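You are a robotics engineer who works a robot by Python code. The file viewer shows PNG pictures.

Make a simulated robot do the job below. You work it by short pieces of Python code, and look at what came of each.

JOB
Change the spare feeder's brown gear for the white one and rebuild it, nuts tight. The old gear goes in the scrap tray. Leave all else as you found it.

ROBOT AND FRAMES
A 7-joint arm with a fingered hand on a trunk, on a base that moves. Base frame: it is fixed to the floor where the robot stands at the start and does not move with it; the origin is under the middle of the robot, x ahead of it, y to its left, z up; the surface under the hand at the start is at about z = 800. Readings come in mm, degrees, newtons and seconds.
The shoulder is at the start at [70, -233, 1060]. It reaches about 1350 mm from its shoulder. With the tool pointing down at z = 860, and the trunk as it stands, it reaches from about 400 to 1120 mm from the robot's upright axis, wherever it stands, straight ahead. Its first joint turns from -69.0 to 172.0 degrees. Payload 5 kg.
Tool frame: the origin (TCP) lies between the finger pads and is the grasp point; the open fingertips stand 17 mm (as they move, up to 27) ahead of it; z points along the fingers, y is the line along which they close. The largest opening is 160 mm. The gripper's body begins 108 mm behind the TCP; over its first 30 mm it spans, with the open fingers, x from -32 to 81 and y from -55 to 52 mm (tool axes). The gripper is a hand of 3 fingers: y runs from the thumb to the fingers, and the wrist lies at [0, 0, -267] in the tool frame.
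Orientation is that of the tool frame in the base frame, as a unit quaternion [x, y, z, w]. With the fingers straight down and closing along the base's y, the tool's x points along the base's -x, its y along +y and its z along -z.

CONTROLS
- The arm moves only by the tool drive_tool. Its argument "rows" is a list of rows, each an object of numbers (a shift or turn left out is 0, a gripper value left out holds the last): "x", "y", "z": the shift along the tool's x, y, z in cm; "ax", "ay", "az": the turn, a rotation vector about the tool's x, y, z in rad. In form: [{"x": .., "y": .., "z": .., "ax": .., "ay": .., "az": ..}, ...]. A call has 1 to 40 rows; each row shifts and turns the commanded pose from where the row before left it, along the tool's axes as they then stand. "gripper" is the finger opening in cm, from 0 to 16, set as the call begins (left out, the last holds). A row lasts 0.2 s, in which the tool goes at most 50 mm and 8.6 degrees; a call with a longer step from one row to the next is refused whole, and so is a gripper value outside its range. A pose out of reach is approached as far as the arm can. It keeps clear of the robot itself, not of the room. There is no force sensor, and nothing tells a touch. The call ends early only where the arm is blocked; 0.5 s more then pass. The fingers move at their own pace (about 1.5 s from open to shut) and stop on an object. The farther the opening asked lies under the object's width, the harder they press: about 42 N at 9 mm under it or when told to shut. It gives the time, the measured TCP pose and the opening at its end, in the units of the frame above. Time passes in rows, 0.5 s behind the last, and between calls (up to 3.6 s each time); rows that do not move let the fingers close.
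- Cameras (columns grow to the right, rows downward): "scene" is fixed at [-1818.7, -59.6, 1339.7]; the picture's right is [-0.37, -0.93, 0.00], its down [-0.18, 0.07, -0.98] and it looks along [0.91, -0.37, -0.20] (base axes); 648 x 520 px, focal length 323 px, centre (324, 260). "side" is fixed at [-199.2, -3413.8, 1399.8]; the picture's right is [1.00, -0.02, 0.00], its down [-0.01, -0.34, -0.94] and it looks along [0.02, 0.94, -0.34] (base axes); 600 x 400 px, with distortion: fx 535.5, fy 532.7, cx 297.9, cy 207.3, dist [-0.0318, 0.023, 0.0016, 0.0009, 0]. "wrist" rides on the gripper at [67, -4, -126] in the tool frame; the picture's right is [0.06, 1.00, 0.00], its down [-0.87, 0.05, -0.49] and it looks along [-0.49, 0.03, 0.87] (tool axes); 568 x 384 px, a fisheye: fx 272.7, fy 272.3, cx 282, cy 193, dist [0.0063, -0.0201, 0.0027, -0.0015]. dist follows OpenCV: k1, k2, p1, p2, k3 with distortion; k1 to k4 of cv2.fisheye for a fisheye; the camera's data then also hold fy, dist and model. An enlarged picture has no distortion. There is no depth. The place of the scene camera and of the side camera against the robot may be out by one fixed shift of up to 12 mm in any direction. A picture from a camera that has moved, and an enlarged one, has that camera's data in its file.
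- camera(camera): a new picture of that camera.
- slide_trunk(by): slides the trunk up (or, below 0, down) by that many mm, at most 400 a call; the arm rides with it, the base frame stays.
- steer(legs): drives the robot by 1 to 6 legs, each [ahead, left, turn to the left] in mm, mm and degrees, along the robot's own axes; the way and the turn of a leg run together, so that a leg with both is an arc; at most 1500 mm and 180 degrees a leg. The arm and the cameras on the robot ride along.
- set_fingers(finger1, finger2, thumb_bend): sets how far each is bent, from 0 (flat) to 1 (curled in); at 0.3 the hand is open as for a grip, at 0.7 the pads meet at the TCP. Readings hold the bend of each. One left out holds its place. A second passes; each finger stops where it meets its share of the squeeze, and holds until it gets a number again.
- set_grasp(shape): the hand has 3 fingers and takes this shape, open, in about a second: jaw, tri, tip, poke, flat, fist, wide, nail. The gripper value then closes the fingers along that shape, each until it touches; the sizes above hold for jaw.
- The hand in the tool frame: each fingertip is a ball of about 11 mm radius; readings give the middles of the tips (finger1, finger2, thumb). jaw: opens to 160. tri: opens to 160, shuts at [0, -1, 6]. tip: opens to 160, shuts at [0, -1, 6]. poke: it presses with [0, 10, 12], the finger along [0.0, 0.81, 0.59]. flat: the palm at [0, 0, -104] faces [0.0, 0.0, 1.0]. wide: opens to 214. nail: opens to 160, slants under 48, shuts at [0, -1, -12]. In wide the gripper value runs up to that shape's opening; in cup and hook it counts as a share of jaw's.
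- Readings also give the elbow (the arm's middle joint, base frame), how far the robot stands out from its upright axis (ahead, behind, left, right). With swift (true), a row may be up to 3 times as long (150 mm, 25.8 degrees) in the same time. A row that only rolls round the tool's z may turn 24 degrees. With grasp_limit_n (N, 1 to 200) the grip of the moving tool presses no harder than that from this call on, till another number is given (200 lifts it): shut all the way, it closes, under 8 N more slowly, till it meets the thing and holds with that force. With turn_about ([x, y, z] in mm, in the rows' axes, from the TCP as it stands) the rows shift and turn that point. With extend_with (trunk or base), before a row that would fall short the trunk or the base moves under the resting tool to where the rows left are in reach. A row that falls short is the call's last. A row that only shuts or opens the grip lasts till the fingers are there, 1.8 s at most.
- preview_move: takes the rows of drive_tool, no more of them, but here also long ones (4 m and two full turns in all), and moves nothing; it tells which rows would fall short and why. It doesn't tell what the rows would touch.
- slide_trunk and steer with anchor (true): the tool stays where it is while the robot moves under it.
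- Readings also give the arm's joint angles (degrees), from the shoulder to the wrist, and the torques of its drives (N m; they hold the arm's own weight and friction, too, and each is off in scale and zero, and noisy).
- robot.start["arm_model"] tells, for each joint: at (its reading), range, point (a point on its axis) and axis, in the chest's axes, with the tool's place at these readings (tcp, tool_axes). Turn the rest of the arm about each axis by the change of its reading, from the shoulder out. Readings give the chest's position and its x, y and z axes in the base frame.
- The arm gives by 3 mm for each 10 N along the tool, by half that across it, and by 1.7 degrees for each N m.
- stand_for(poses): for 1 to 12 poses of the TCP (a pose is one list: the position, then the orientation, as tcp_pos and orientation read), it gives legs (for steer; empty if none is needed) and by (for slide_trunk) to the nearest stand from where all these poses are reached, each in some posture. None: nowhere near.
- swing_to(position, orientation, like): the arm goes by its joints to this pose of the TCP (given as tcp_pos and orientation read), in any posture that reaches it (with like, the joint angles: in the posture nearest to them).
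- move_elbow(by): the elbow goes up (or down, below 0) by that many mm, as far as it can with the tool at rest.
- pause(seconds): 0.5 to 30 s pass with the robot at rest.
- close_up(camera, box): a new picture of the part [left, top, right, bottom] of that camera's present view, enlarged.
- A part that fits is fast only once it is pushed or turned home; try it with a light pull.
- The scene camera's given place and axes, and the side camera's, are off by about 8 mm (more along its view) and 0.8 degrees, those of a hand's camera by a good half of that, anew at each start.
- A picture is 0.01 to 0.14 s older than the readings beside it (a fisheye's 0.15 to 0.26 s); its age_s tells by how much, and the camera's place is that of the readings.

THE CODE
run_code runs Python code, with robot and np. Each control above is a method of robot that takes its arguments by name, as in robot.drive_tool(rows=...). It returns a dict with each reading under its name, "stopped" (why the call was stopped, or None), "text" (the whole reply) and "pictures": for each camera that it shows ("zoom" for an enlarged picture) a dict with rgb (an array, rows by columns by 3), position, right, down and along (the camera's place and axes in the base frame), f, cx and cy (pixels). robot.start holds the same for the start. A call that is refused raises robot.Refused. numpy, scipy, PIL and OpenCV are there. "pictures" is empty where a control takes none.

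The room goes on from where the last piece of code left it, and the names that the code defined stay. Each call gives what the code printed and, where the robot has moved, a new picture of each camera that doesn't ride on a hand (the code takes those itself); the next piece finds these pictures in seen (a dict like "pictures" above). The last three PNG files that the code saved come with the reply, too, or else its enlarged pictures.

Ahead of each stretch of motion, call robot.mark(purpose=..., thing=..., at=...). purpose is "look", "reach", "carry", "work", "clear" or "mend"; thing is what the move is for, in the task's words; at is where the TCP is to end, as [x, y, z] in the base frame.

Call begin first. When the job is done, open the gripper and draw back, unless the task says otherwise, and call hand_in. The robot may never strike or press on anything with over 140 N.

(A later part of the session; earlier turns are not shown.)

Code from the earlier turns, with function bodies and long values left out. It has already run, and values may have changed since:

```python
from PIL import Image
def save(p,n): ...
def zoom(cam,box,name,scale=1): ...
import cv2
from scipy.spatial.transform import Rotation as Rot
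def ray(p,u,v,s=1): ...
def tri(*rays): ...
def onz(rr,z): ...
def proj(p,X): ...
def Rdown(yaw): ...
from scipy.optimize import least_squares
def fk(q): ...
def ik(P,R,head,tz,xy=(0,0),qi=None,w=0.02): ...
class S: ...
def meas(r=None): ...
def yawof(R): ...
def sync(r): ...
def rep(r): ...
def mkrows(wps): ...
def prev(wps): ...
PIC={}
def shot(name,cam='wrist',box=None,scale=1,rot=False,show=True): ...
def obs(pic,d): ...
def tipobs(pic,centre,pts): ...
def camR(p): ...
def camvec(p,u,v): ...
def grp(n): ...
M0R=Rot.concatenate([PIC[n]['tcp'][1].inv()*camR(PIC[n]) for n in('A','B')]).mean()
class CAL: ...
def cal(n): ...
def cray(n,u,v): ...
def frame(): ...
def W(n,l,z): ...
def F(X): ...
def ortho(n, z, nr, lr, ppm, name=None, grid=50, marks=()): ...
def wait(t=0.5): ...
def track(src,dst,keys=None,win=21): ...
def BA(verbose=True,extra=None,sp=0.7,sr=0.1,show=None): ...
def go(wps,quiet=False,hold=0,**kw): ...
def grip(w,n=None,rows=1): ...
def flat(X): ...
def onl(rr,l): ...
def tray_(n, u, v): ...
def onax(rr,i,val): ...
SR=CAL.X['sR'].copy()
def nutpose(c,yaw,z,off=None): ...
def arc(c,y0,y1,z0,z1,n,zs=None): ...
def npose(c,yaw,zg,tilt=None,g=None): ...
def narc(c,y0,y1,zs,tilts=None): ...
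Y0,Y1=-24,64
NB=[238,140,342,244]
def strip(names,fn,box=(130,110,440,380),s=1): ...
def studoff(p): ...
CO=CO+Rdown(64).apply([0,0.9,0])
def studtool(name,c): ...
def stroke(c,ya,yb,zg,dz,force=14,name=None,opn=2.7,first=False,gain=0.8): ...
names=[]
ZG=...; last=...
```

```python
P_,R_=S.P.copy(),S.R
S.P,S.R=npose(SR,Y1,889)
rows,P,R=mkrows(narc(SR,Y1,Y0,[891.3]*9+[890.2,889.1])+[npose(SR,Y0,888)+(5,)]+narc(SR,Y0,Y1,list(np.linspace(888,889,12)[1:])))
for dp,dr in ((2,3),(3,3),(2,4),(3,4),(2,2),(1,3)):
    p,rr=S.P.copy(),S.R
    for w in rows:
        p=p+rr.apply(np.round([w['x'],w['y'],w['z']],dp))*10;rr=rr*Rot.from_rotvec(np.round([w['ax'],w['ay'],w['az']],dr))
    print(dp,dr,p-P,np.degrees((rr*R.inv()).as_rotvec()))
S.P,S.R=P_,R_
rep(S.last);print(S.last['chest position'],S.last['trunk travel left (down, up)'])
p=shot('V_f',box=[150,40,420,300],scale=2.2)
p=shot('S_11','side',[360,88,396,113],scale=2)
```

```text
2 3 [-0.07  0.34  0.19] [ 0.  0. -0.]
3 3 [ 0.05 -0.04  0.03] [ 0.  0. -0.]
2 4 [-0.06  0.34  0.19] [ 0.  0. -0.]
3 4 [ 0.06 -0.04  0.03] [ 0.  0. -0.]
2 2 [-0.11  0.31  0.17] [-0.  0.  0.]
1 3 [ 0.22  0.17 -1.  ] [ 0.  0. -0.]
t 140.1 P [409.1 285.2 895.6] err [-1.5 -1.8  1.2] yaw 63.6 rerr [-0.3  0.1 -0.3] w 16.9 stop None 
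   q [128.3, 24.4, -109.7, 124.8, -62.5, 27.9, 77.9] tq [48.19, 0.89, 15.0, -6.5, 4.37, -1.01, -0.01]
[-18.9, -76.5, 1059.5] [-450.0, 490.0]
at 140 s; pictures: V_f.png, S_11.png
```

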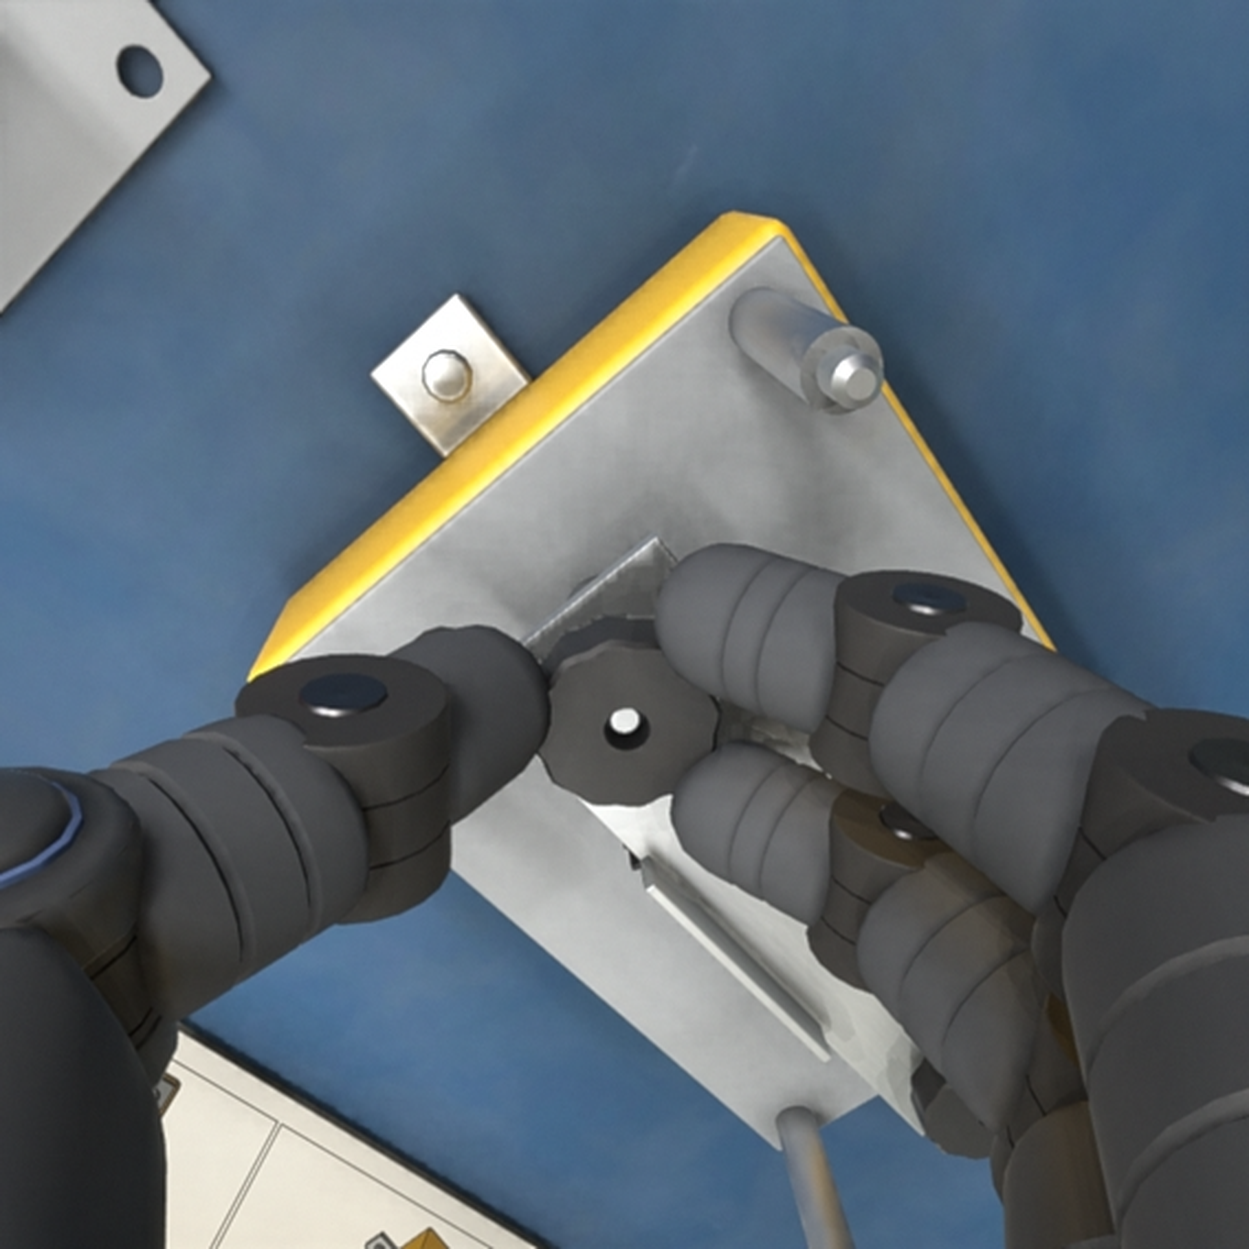

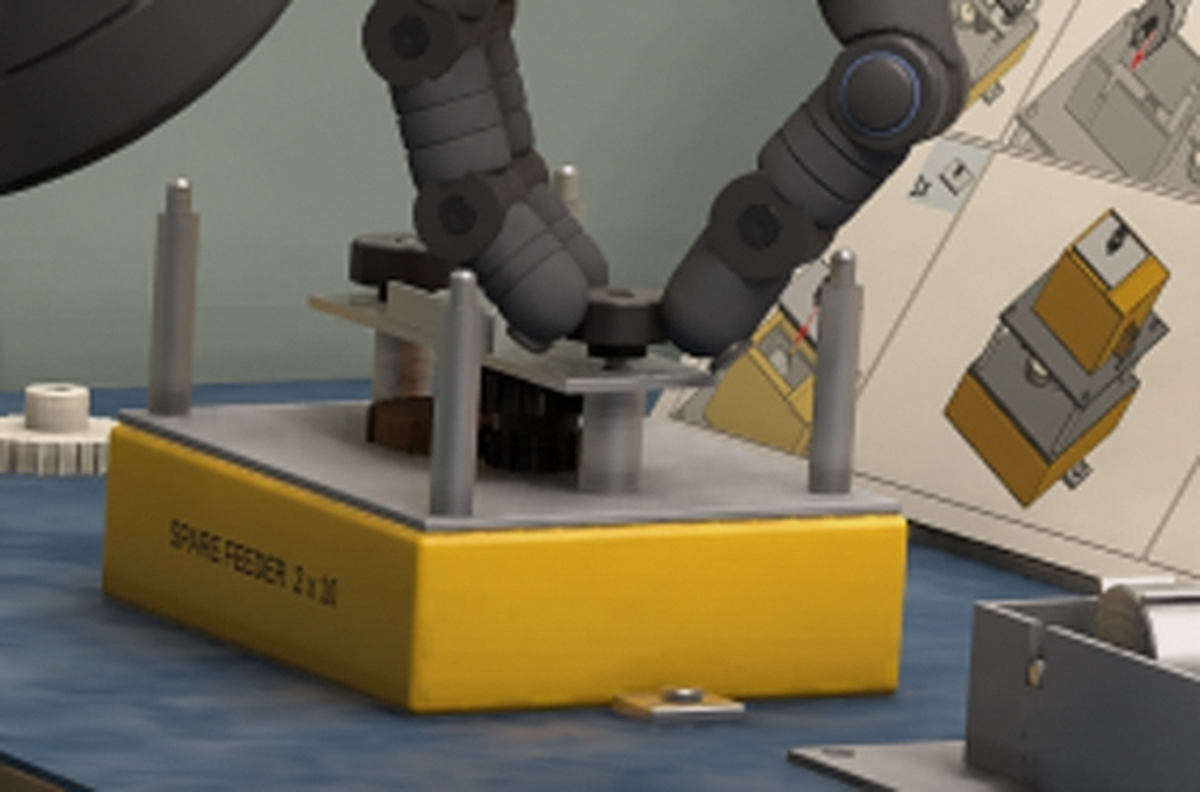

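```python
def mkrows(wps):
    rows=[];P,R=S.P.copy(),S.R;Pa,Ra=P.copy(),R
    for w in wps:
        P1=np.array(w[0],float);R1=w[1] if w[1] is not None else Ra;st=w[2];sd_=w[3] if len(w)>3 else 8
        rv=(Ra.inv()*R1).as_rotvec()
        n=max(1,int(np.ceil((np.linalg.norm(P1-Pa)-0.15)/st-1e-6)),int(np.ceil(np.degrees(np.linalg.norm(rv))/sd_-1e-6)))
        for i in range(1,n+1):
            Pn=Pa+(P1-Pa)*i/n;Rn=Ra*Rot.from_rotvec(rv*i/n)
            d=np.round(R.inv().apply(Pn-P)/10,2);a=np.round((R.inv()*Rn).as_rotvec(),3)
            rows.append(dict(x=float(d[0]),y=float(d[1]),z=float(d[2]),ax=float(a[0]),ay=float(a[1]),az=float(a[2])))
            P=P+R.apply(d)*10;R=R*Rot.from_rotvec(a)
        Pa,Ra=P1,R1
    return rows,P,R
def pnp(name,d,verbose=True):
    p=PIC[name];s=p['s'];V=np.array([camvec(p,(u+.5)/s-.5,(v+.5)/s-.5) for u,v in d.values()]);X=np.array([CAL.X[k] for k in d])
    Pc,Rc=p['cmd'];Rr=camR(p)*M0R.inv()
    def f(x):
        R=Rot.from_rotvec(np.radians(x[3:]))*Rr;P=Pc+x[:3]
        c=(R*CAL.R).inv().apply(X-(P+R.apply(CAL.t)));c/=np.linalg.norm(c,axis=1)[:,None]
        return np.r_[((c-V)*1200).ravel(),x[3:]/0.15]
    r=least_squares(f,np.zeros(6));x=r.x;R=Rot.from_rotvec(np.radians(x[3:]))*Rr;P=Pc+x[:3]
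    CAL.G[grp(name)]=(P+R.apply(CAL.t),R*CAL.R);CAL.T[grp(name)]=(P,R)
    if verbose: print('pnp true-cmd',x[:3],'rot vs cmd',np.degrees((R*Pc_R(p).inv()).as_rotvec()),'res',np.linalg.norm(r.fun[:-3].reshape(-1,3),axis=1).round(1))
    return P,R
def Pc_R(p): return p['cmd'][1]
r=go([],gripper=2.7,hold=2)
p=shot('W_f',box=[150,40,420,300],scale=2.2)
```

```text
t 141.3 P [408.3 288.3 896.2] err [-2.3  1.3  1.8] yaw 63.6 rerr [-0.2  0.  -0.4] w 26.6 stop None 
   q [128.2, 24.3, -109.6, 124.7, -62.3, 27.8, 78.1] tq [46.96, 2.4, 13.37, -3.41, 0.88, -0.08, 0.22]
at 141 s; pictures: scene, side, W_f.png
```

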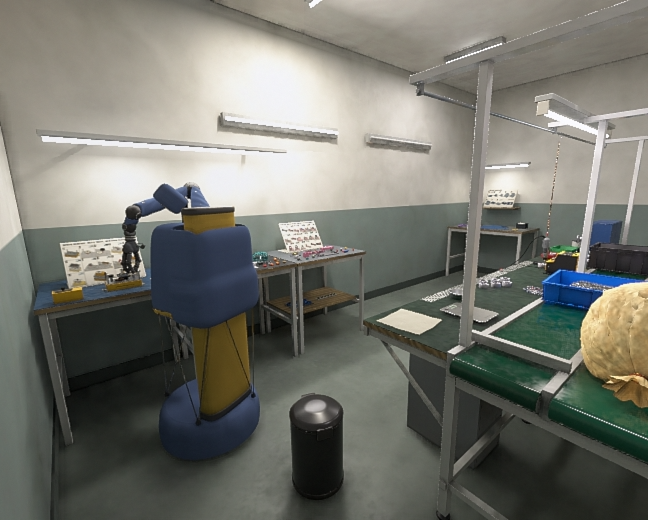

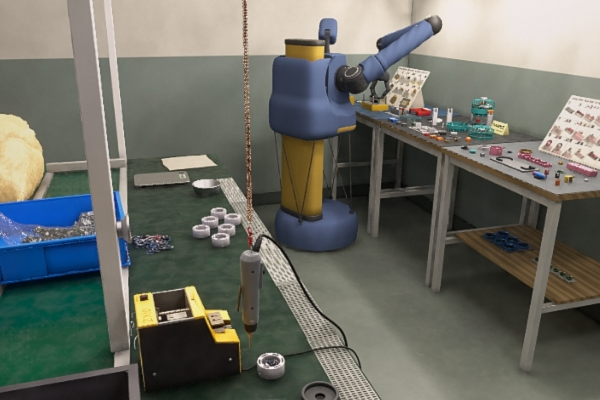

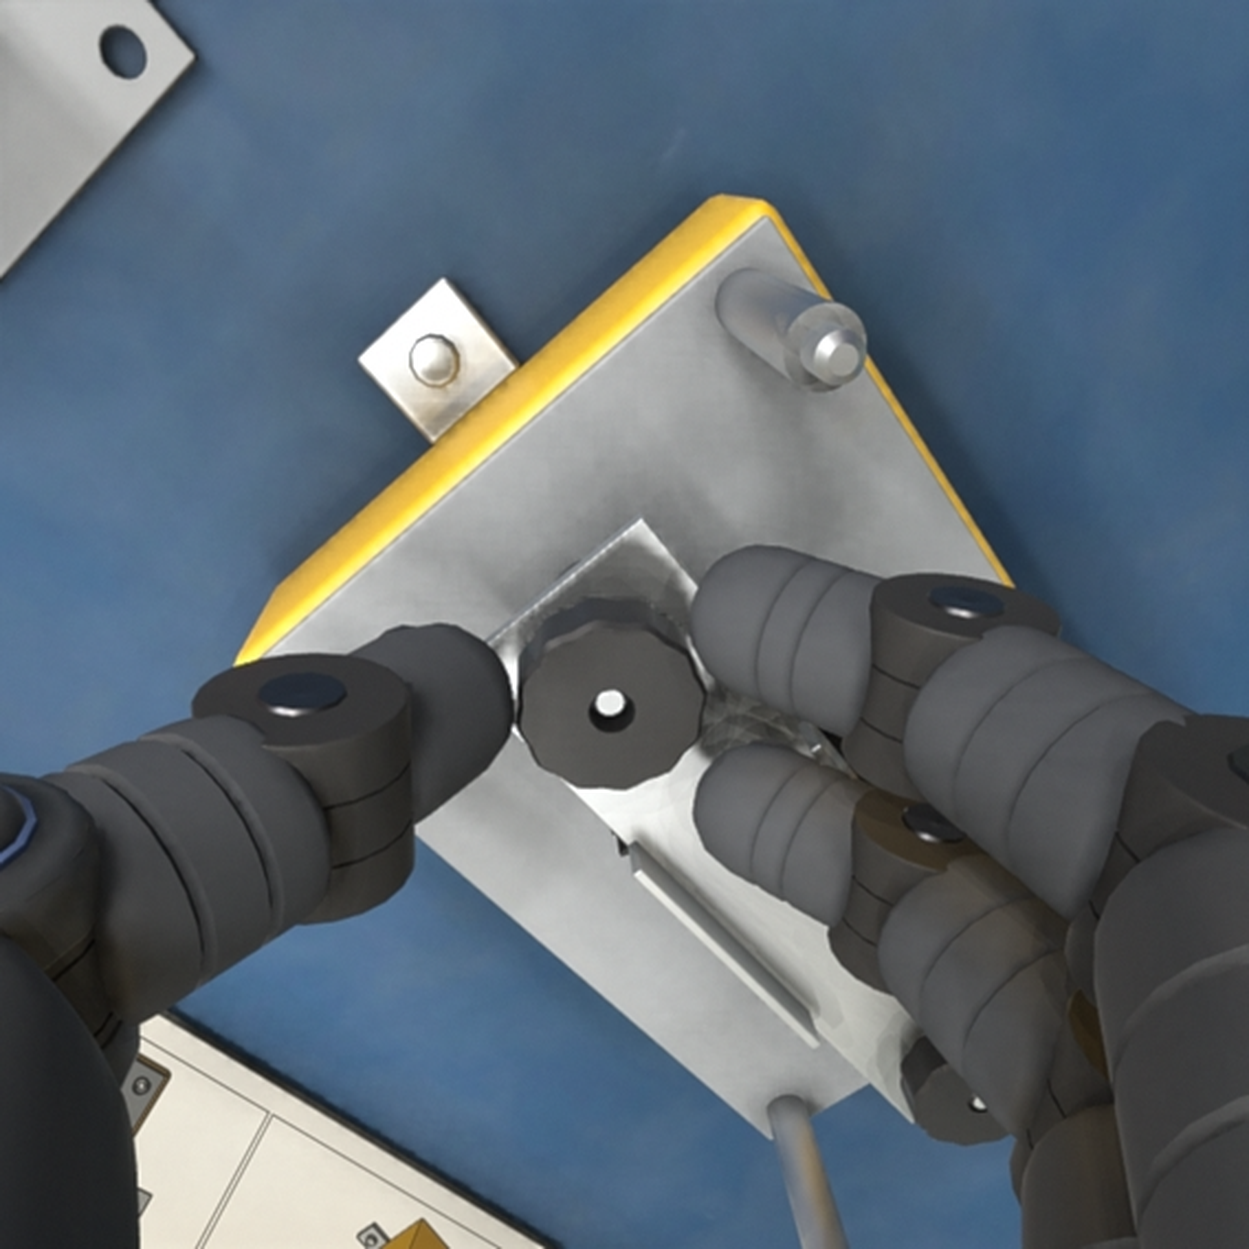

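```python
P,R=pnp('W_f',dict(pFR=(843,358),tabB=(358,359),tabF=(443,278),plFR=(766,216),plBL=(769,1138),sR=(610,702),sL=(980,1104)))
print('nut in tool',R.inv().apply(SR-P))
S.P=P.copy();CO=np.zeros(3)
GC=np.array([0.2,2.6,5.0])
def stroke(c,ya,yb,zg,dz,force=14,name=None,opn=2.7,opened=False,first=False,zr=891.3):
    if not first:
        if not opened: r=go([],gripper=opn,hold=1,quiet=True)
        zr=max(zg+0.5,zr)
        r=go(narc(c,yb,ya,[zr]*9+[(zr*2+zg)/3,(zr+2*zg)/3])+[npose(c,ya,zg)+(5,)],quiet=True)
    e0=np.round(meas()[0]-S.P,1)
    r=go([],gripper=0,grasp_limit_n=force,hold=1,quiet=True)
    w0=r['width'];p=shot(name+'b',box=NB,show=False);s0=studoff(p)
    r=go(narc(c,ya,yb,list(np.linspace(zg,zg+dz,12)[1:])),hold=1,quiet=True)
    p=shot(name,box=NB,show=False)
    print(name,'t',r['clock'],'w',w0,r['width'],'err',e0,np.round(meas()[0]-S.P,1),'yaw %.1f'%yawof(meas()[1]),r['stopped'],'tq',r['joint torques'][4:],'\n    stud',s0,studoff(p))
    return r
ZG=889.3;names=[]
for i in range(11,13):
    r=stroke(SR,Y0,Y1,ZG,1.4,name='U%d'%i,opened=(i==11));names+=['U%db'%i,'U%d'%i];ZG+=0.25
    s0=studoff(PIC[names[-2]]);s=studoff(PIC[names[-1]])
    if r['stopped'] or r['width']<15 or s is None or s[4]-s0[4]>3: break
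strip(names,'strip.png')
```

```text
pnp true-cmd [-2.6   2.86  2.22] rot vs cmd [-0.08  0.23 -0.22] res [1.8 1.8 1.3 2.9 1.3 0.8 2.2]
nut in tool [ 0.72 -1.23  7.29]
U11 t 148.0 w 20.4 18.8 err [ 0.7 -0.9 -0.5] [ 1.1  0.7 -3. ] yaw 63.7 None tq [0.87, 1.72, 0.09] 
    stud [286.3, 226.6, 1064.0, 270.5, 27.5, 43.9] [286.6, 233.0, 978.0, 277.1, 28.1, 44.1]
U12 t 155.5 w 17.9 16.9 err [ 1.3 -2.  -1.7] [ 0.3  0.4 -1.2] yaw 64.1 None tq [-0.41, 1.52, -0.08] 
    stud [285.6, 222.7, 1044.0, 267.4, 28.4, 44.7] [282.9, 229.3, 944.0, 274.2, 29.2, 44.9]
at 155 s; pictures: scene, side, strip.png
```

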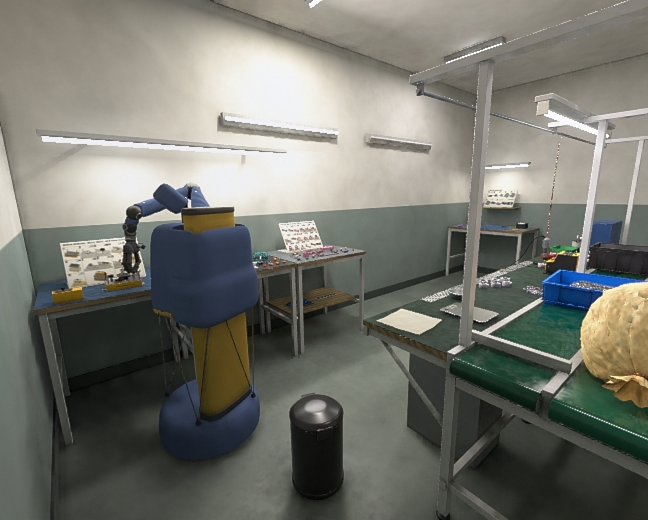

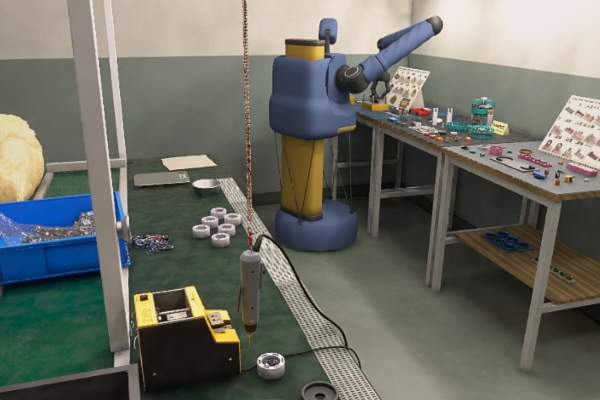

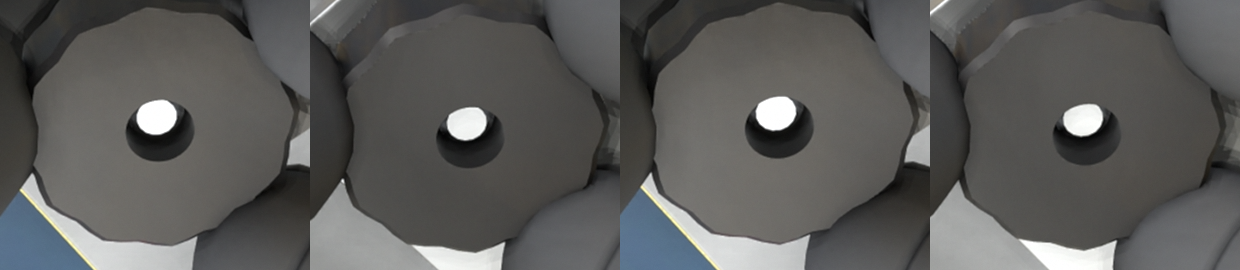

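```python
for kw in (dict(turn_about=[0.2,2.6,0]),dict()):
    try: print(robot.preview_move(rows=[dict(az=0.35)]*4,**kw)['text'])
    except Exception as e: print('ERR',e)
import inspect
try: print(inspect.signature(robot.drive_tool))
except Exception as e: print(e)
```

```text
every row is in reach
fingertips at the last pose, as now bent (base frame): [[400.0, 308.0, 891.0], [428.0, 298.0, 888.0], [403.0, 266.0, 891.0]]
every row is in reach
fingertips at the last pose, as now bent (base frame): [[402.0, 310.0, 891.0], [431.0, 300.0, 888.0], [406.0, 267.0, 891.0]]
(**given)
at 155 s; pictures: scene, side
```

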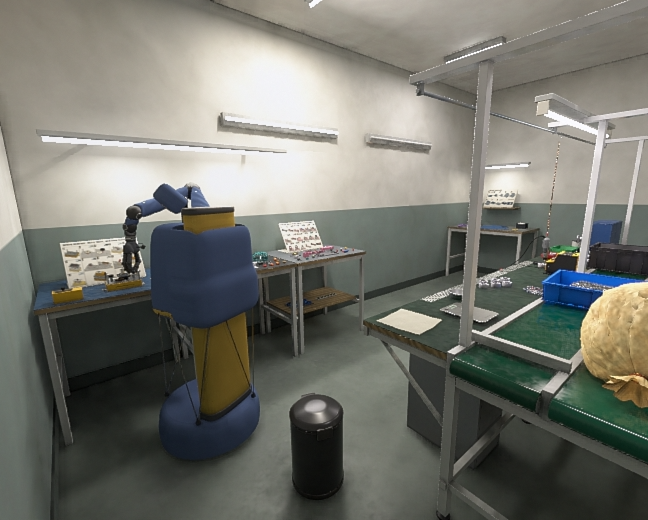

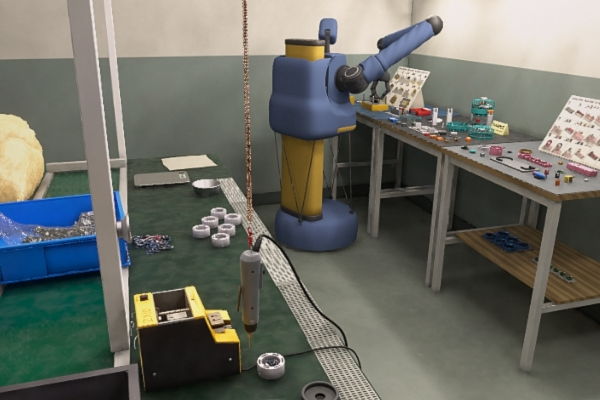

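```python
S.P=S.P+[0.5,-0.8,-0.5]
Z0=dict(x=0.,y=0.,z=0.)
MODE={'m':0}
def roll_rows(c,ya,yb,zs,pre=(),post=(),zero_first=False,hold=0,**kw):
    """upright hand; turn about the vertical through c"""
    n=len(zs)
    if MODE['m']==0:
        wps=list(pre)+[npose(c,ya+(yb-ya)*(i+1)/n,zs[i],0)+(50,23.5) for i in range(n)]+list(post)
        rows,P,R=mkrows(wps);rows=[Z0]*zero_first+rows+[Z0]*hold
        try:
            r=robot.drive_tool(rows=rows,**kw);S.P,S.R,S.last=P,R,r;return r
        except robot.Refused as e:
            print('refused',e);MODE['m']=1;raise
ZG=889.6
r=go([],gripper=2.7,hold=1,quiet=True)
Y0,Y1=-25,72
r=go(narc(SR,64,Y0,[892.0]*9+[891.3,890.4],tilts=list(np.linspace(-4.6,0,11)))+[npose(SR,Y0,ZG,0)+(5,)])
try:
    r=roll_rows(SR,Y0,Y1,list(np.linspace(ZG,ZG+1.4,7)[1:]),zero_first=True,hold=1,gripper=0,grasp_limit_n=14);rep(r);print(r['fingertips'])
except robot.Refused: pass
p=shot('U13',box=NB,scale=2);print(studoff(p))
p=shot('S_12','side',[360,88,396,113],scale=2)
```

```text
t 159.1 P [406.9 284.3 894.1] err [-0.4 -2.3 -0.5] yaw -25.3 rerr [ 0.1 -0.2 -0.3] w 27.2 stop None 
   q [125.7, 22.2, -105.3, 124.9, -70.1, 25.8, 167.8] tq [47.3, 3.47, 13.28, -3.38, 0.26, 0.08, -0.03]
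t 161.6 P [411.2 288.7 894.5] err [ 0.5  0.3 -1.5] yaw 72.0 rerr [ 0.   0.2 -0. ] w 18.7 stop None 
   q [130.1, 21.0, -110.9, 124.6, -64.2, 27.4, 70.6] tq [48.15, 2.84, 13.61, -2.78, 1.59, 0.94, 0.09]
[[15.3, 19.5, 6.3], [-14.8, 18.7, 5.5], [-0.1, -20.2, 3.8]]
[283.2, 232.6, 948.0, 278.2, 30.2, 45.6]
at 162 s; pictures: scene, side, U13.png, S_12.png
```

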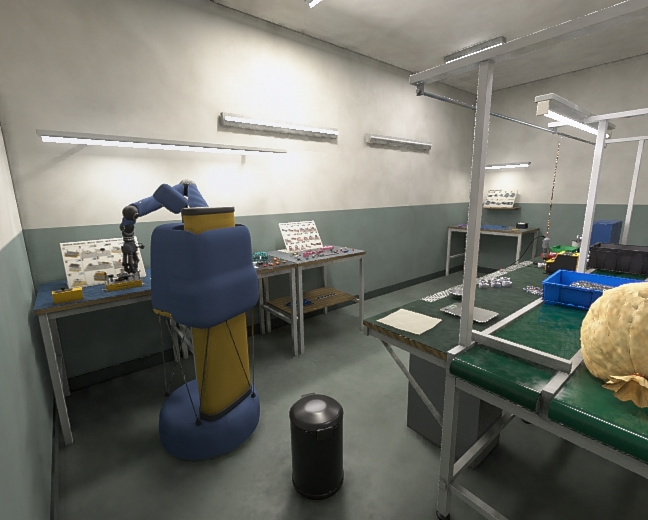

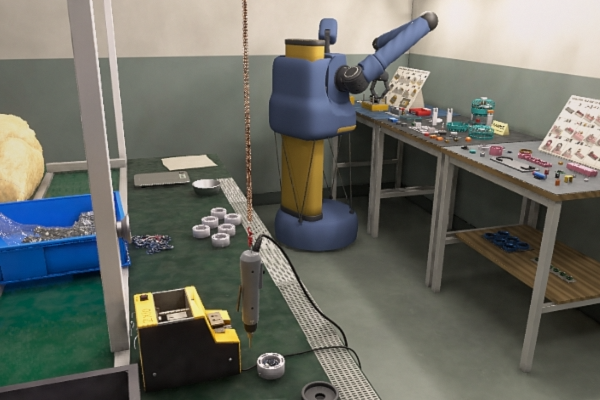

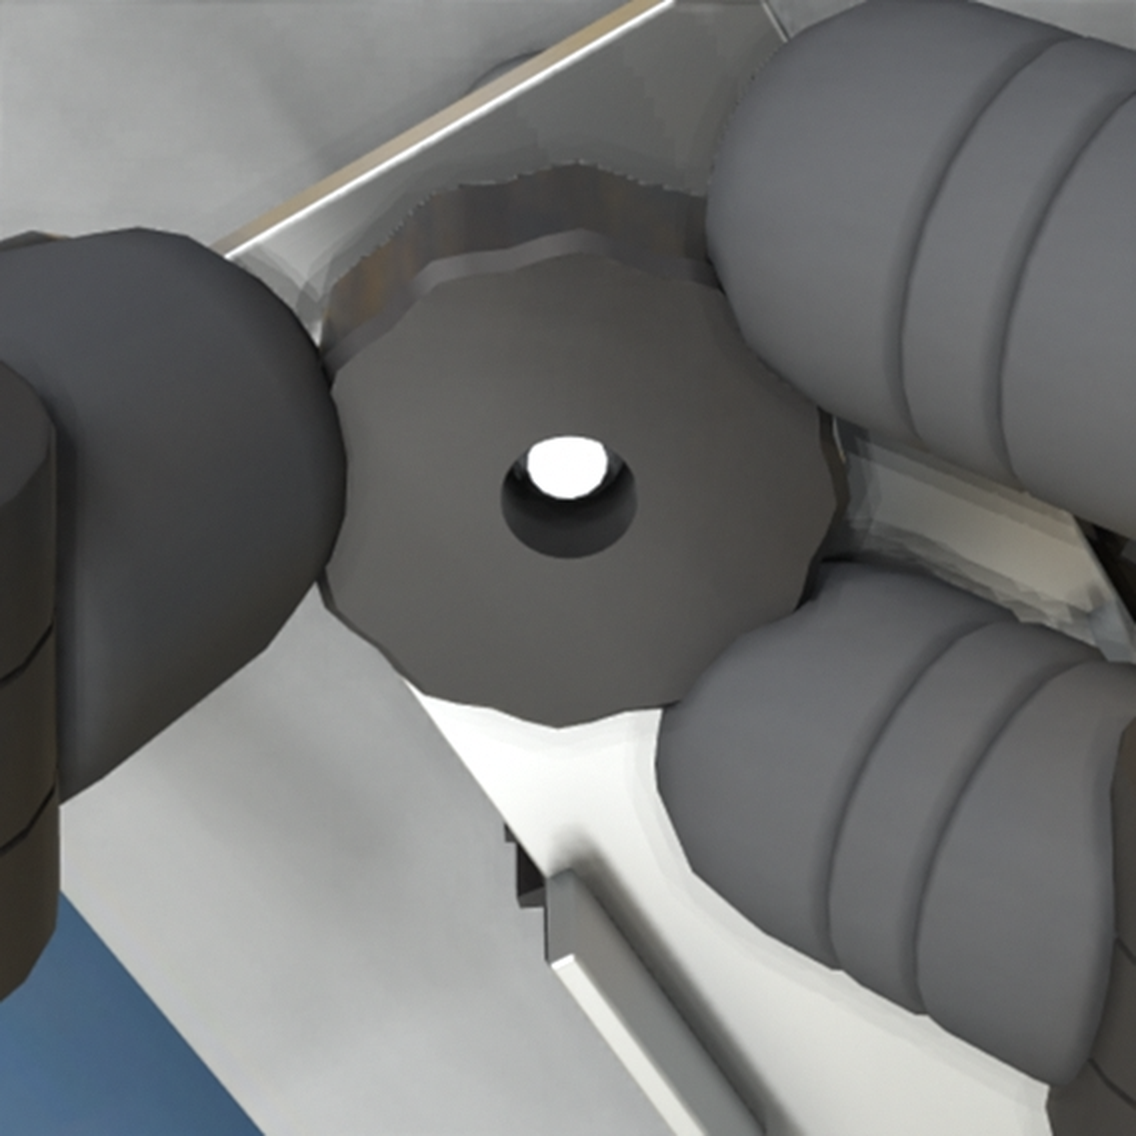

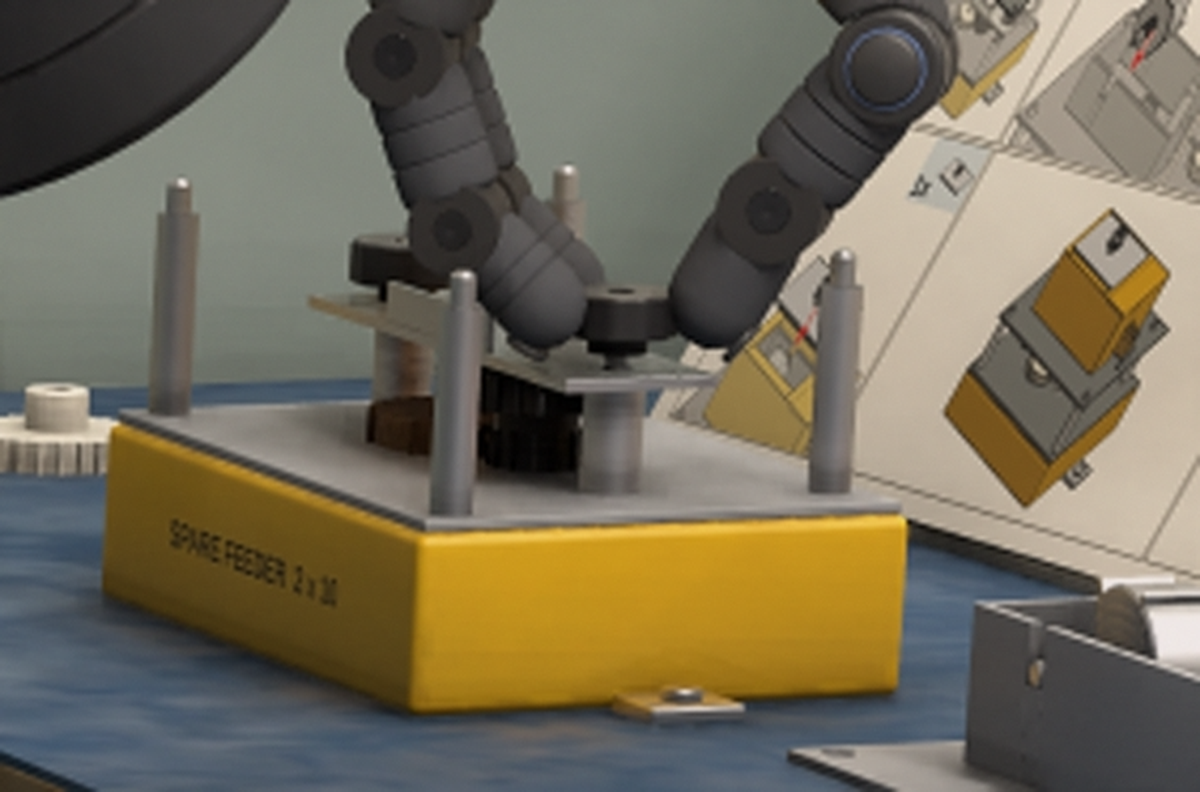

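```python
SB=[360,88,396,113]
def nuth(p,cols=(304,316),y0=120,y1=170,ref=None):
    g=cv2.cvtColor(np.asarray(p['rgb']).astype('uint8'),cv2.COLOR_RGB2GRAY).astype(float)
    col=g[y0:y1,cols[0]:cols[1]].mean(1)
    # first run of >=9 dark rows = the head's side; its upper edge to sub-pixel
    dark=col<52
    for i in range(3,len(col)-10):
        if dark[i:i+10].all():
            hi=col[i-3:i].max();lo=col[i+2:i+8].mean();mid=(hi+lo)/2
            for j in range(i+2,i-4,-1):
                if col[j-1]>=mid>col[j]: return y0+j-1+(col[j-1]-mid)/(col[j-1]-col[j])
    return np.nan
for n in ('S_5','S_8','S_9','S_10','S_11','S_12'): print(n,nuth(PIC[n]))
```

```text
S_5 nan
S_8 nan
S_9 157.79335260115607
S_10 155.57403581267218
S_11 151.8583009079118
S_12 150.2983757062147
at 162 s; pictures: none, as the robot has not moved
```

```python
def nuth(p,exp,cols=(304,316),w=5):
    g=cv2.cvtColor(np.asarray(p['rgb']).astype('uint8'),cv2.COLOR_RGB2GRAY).astype(float)
    col=g[:,cols[0]:cols[1]].mean(1);d=np.clip(-np.diff(col),0,None);e=int(round(exp))
    k=e-w+np.argmax(d[e-w:e+3]);ii=np.arange(k-2,k+3);return float((ii*d[ii]).sum()/d[ii].sum()+0.5)
for n,e in (('S_5',159),('S_8',158),('S_9',158),('S_10',156),('S_11',152),('S_12',150)): print(n,nuth(PIC[n],e,w=3))
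def qstroke(c,ya,yb,zg,dz,force=14,opn=2.7,zr=892.0,n=6,hold=1):
    zr=max(zr,zg)
    m=max(5,int(np.ceil(abs(yb-ya)/21)))
    zs=[zr]*(m-1)+[(zr+zg)/2]
    r=roll_rows(c,yb,ya,zs,post=[npose(c,ya,zg,0)+(5,)] if zr>zg+0.3 else [],zero_first=True,gripper=opn)
    e0=meas()[0]-S.P
    if r['stopped']: print('STOP',r['stopped']);return r,e0
    r=roll_rows(c,ya,yb,list(np.linspace(zg,zg+dz,n+1)[1:]),zero_first=True,hold=hold,gripper=0,grasp_limit_n=force)
    return r,e0
h=nuth(PIC['S_12'],150,w=3);NS=16
S.P=S.P+[0,-0.7,0]
for i in range(8):
    ZG+=0.27
    r,e0=qstroke(SR,Y0,Y1,ZG,1.5);NS+=1
    p=shot('S_x','side',SB,scale=2,show=False);h1=nuth(p,h)
    q=shot('Ux',box=NB,show=False)
    print(NS,r['clock'],'rise %.2f'%((158.9-h1)/2.2),'w',r['width'],e0.round(1),(meas()[0]-S.P).round(1),r['joint torques'][4:],studoff(q),r['stopped'])
    dh=h-h1;h=h1
    if r['stopped'] or r['width']<15 or dh>1.5 or dh<0.1: break
p=shot('S_13','side',SB,scale=2);p=shot('U14',box=NB,scale=2)
```

```text
S_5 158.61530398322853
S_8 158.33333333333334
S_9 156.39857651245552
S_10 155.49595687331538
S_11 151.95676004872107
S_12 149.90802675585286
17 166.5 rise 5.91 w 17.4 [1.  0.4 0.9] [ 1.3  0.4 -0.4] [0.67, 0.31, 0.02] [285.0, 225.1, 384.0, 278.4, 44.4, 53.3] None
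at 167 s; pictures: scene, side, S_13.png, U14.png
```

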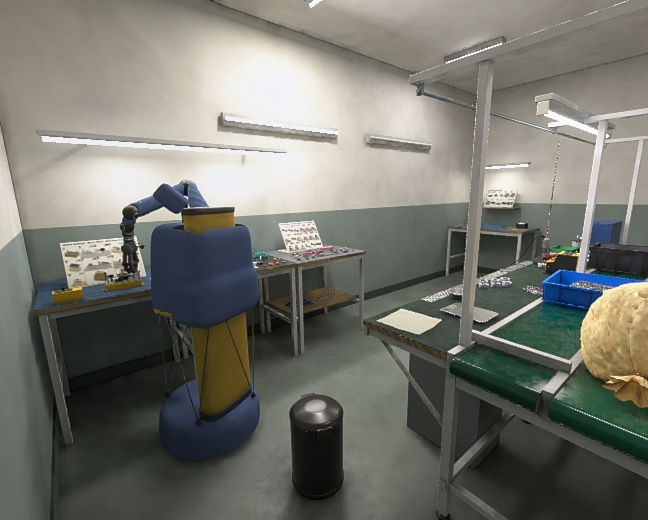

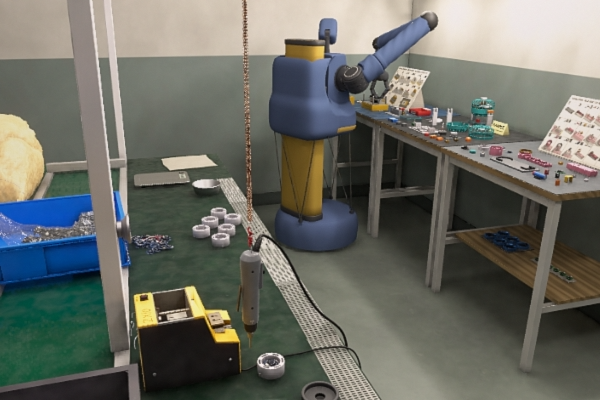

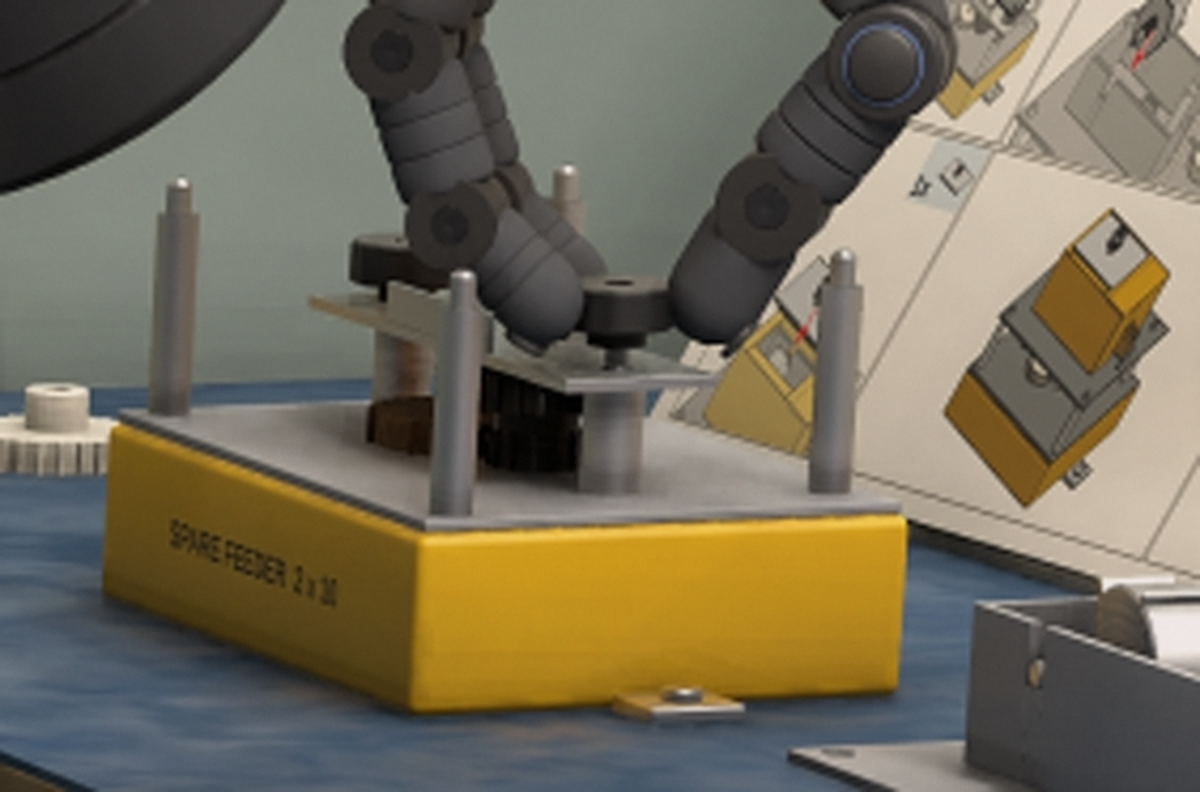

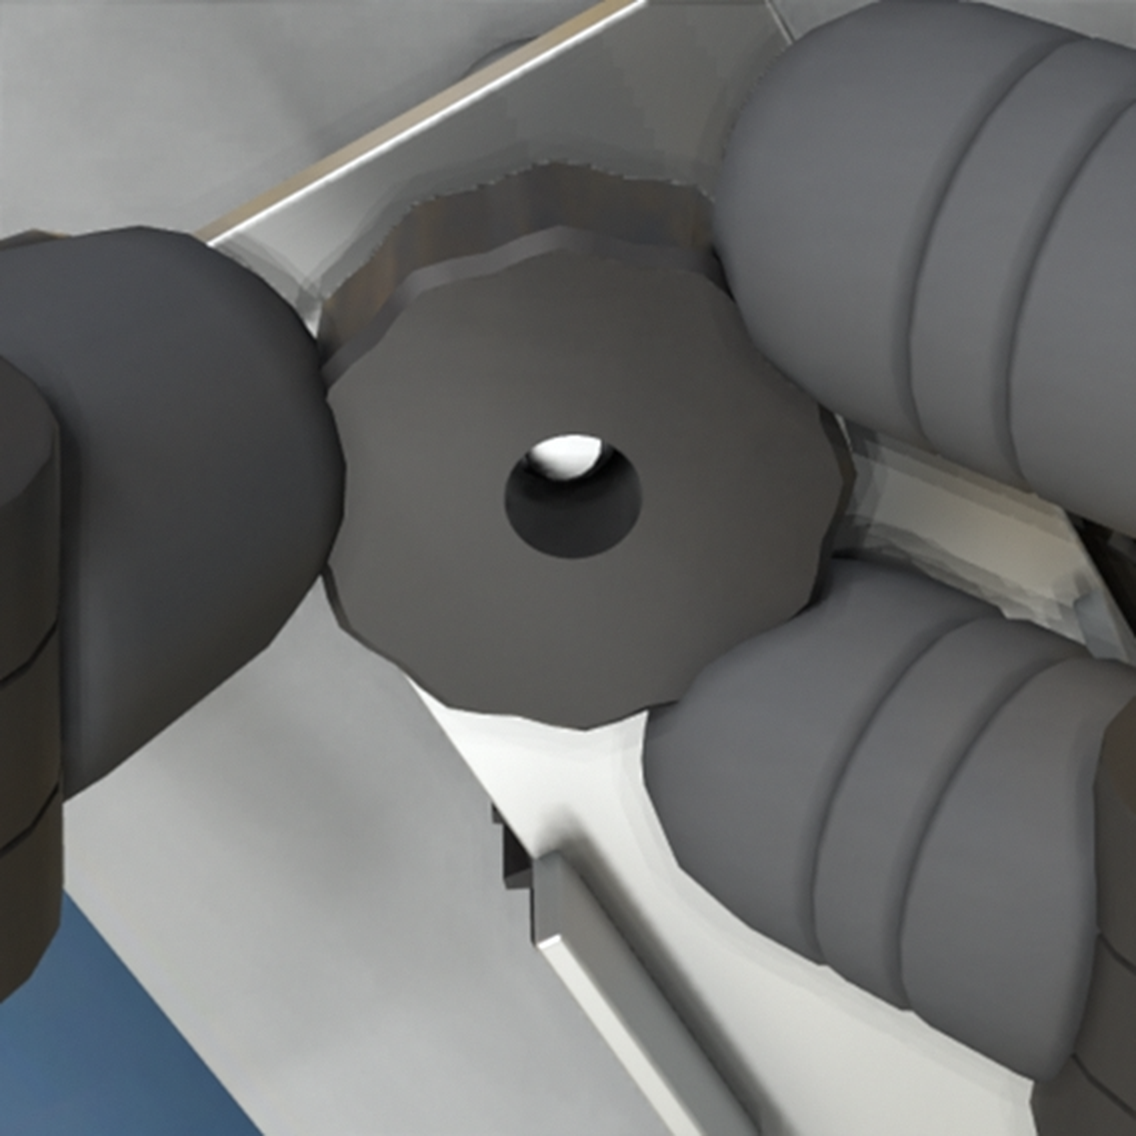

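```python
NR=W(-112,-35,0)
robot.mark(purpose='carry',thing="right thumb nut",at=list(npose(NR,20,814.8,-2)[0]))
path=[npose(SR,72,903,0)+(4,),npose(SR,70,926,0)+(12,),npose(W(-85,-42,0),30,922,-1)+(22,),npose(NR,20,890,-2)+(22,),npose(NR,20,824,-2)+(22,),npose(NR,20,814.6,-2)+(3,)]
prev(path)
r=go(path,hold=1)
p=shot('X0',box=NB,scale=2)
p=shot('C_7','scene',[104,266,154,302],scale=2)
```

```text
20 every row is in reach
fingertips at the last pose, as now bent (base frame): [[275.0, 290.0, 814.0], [304.0, 300.0, 814.0], [303.0, 259.0, 814.0]]
t 170.8 P [296.1 277.2 820.5] err [0.4 0.1 1. ] yaw 20.0 rerr [0.  0.1 0. ] w 17.4 stop None 
   q [121.8, 13.8, -104.8, 133.1, -62.6, 16.3, 139.5] tq [47.26, 5.55, 12.19, -2.91, 0.42, 0.05, 0.11]
at 171 s; pictures: scene, side, X0.png, C_7.png
```

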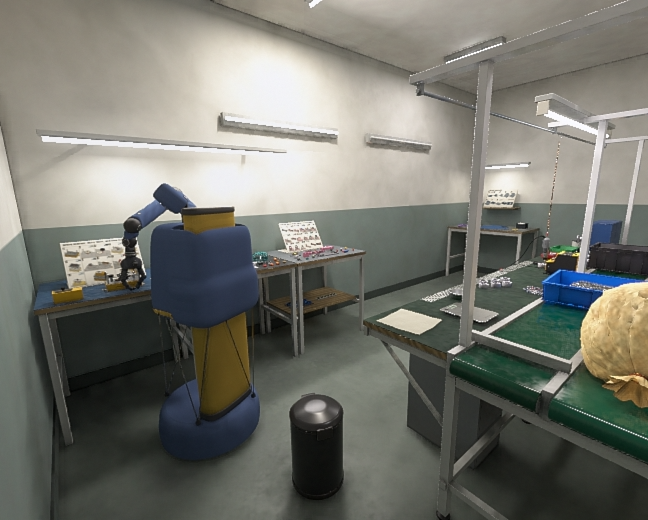

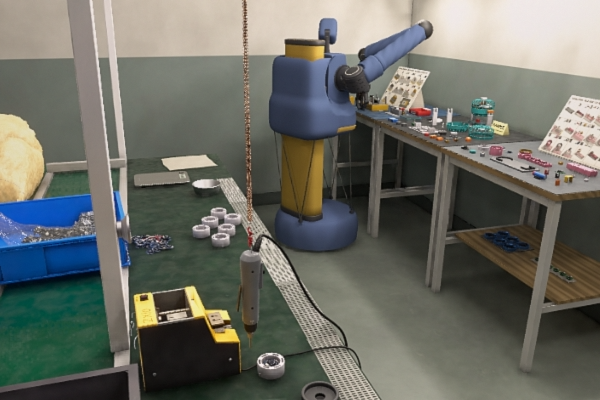

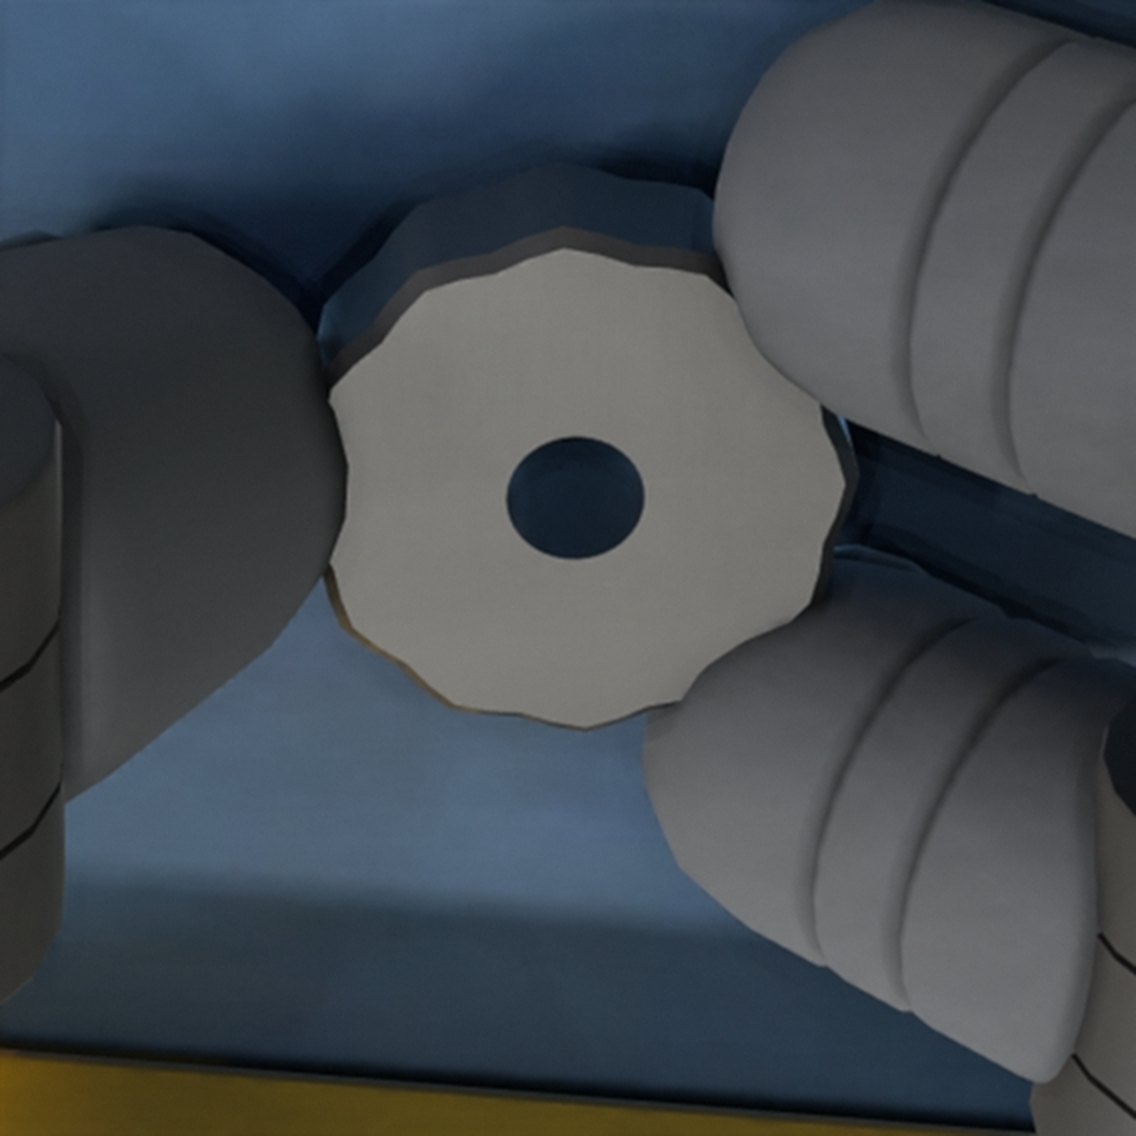

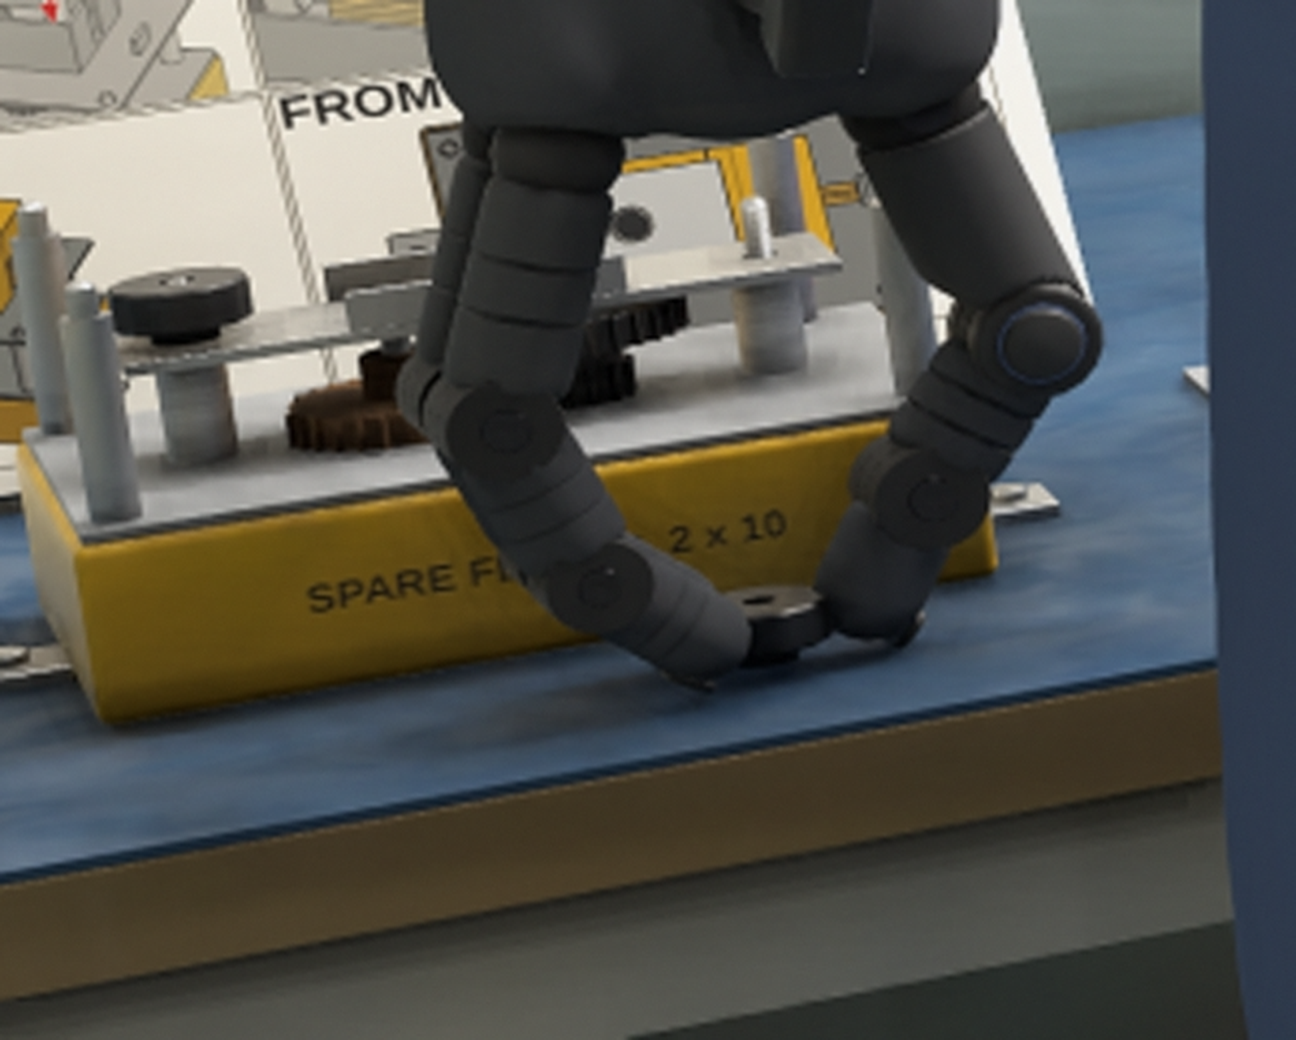

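```python
r=go([npose(NR,20,812.8,-2)+(2,)])
robot.mark(purpose='clear',thing="right thumb nut",at=list(npose(NR,20,850,-2)[0]))
p=shot('X1',box=NB,show=False)
r=go([],gripper=2.7,hold=2)
p=shot('X2',box=NB,scale=2)
p=shot('C_8','scene',[104,266,154,302],scale=2)
```

```text
t 171.2 P [296.2 277.8 819. ] err [0.5 0.7 1.3] yaw 20.0 rerr [0.  0.1 0. ] w 17.5 stop None 
   q [121.7, 13.8, -104.9, 133.1, -62.6, 16.1, 139.5] tq [44.07, 5.4, 11.65, -0.76, 0.59, 0.08, 0.14]
t 172.5 P [296.1 277.9 818.6] err [0.4 0.8 0.9] yaw 19.9 rerr [-0.1  0.1 -0.1] w 27.4 stop None 
   q [121.7, 13.7, -104.9, 133.1, -62.6, 16.1, 139.5] tq [44.12, 4.33, 11.68, -1.4, 0.09, 0.37, 0.07]
at 173 s; pictures: scene, side, X2.png, C_8.png
```

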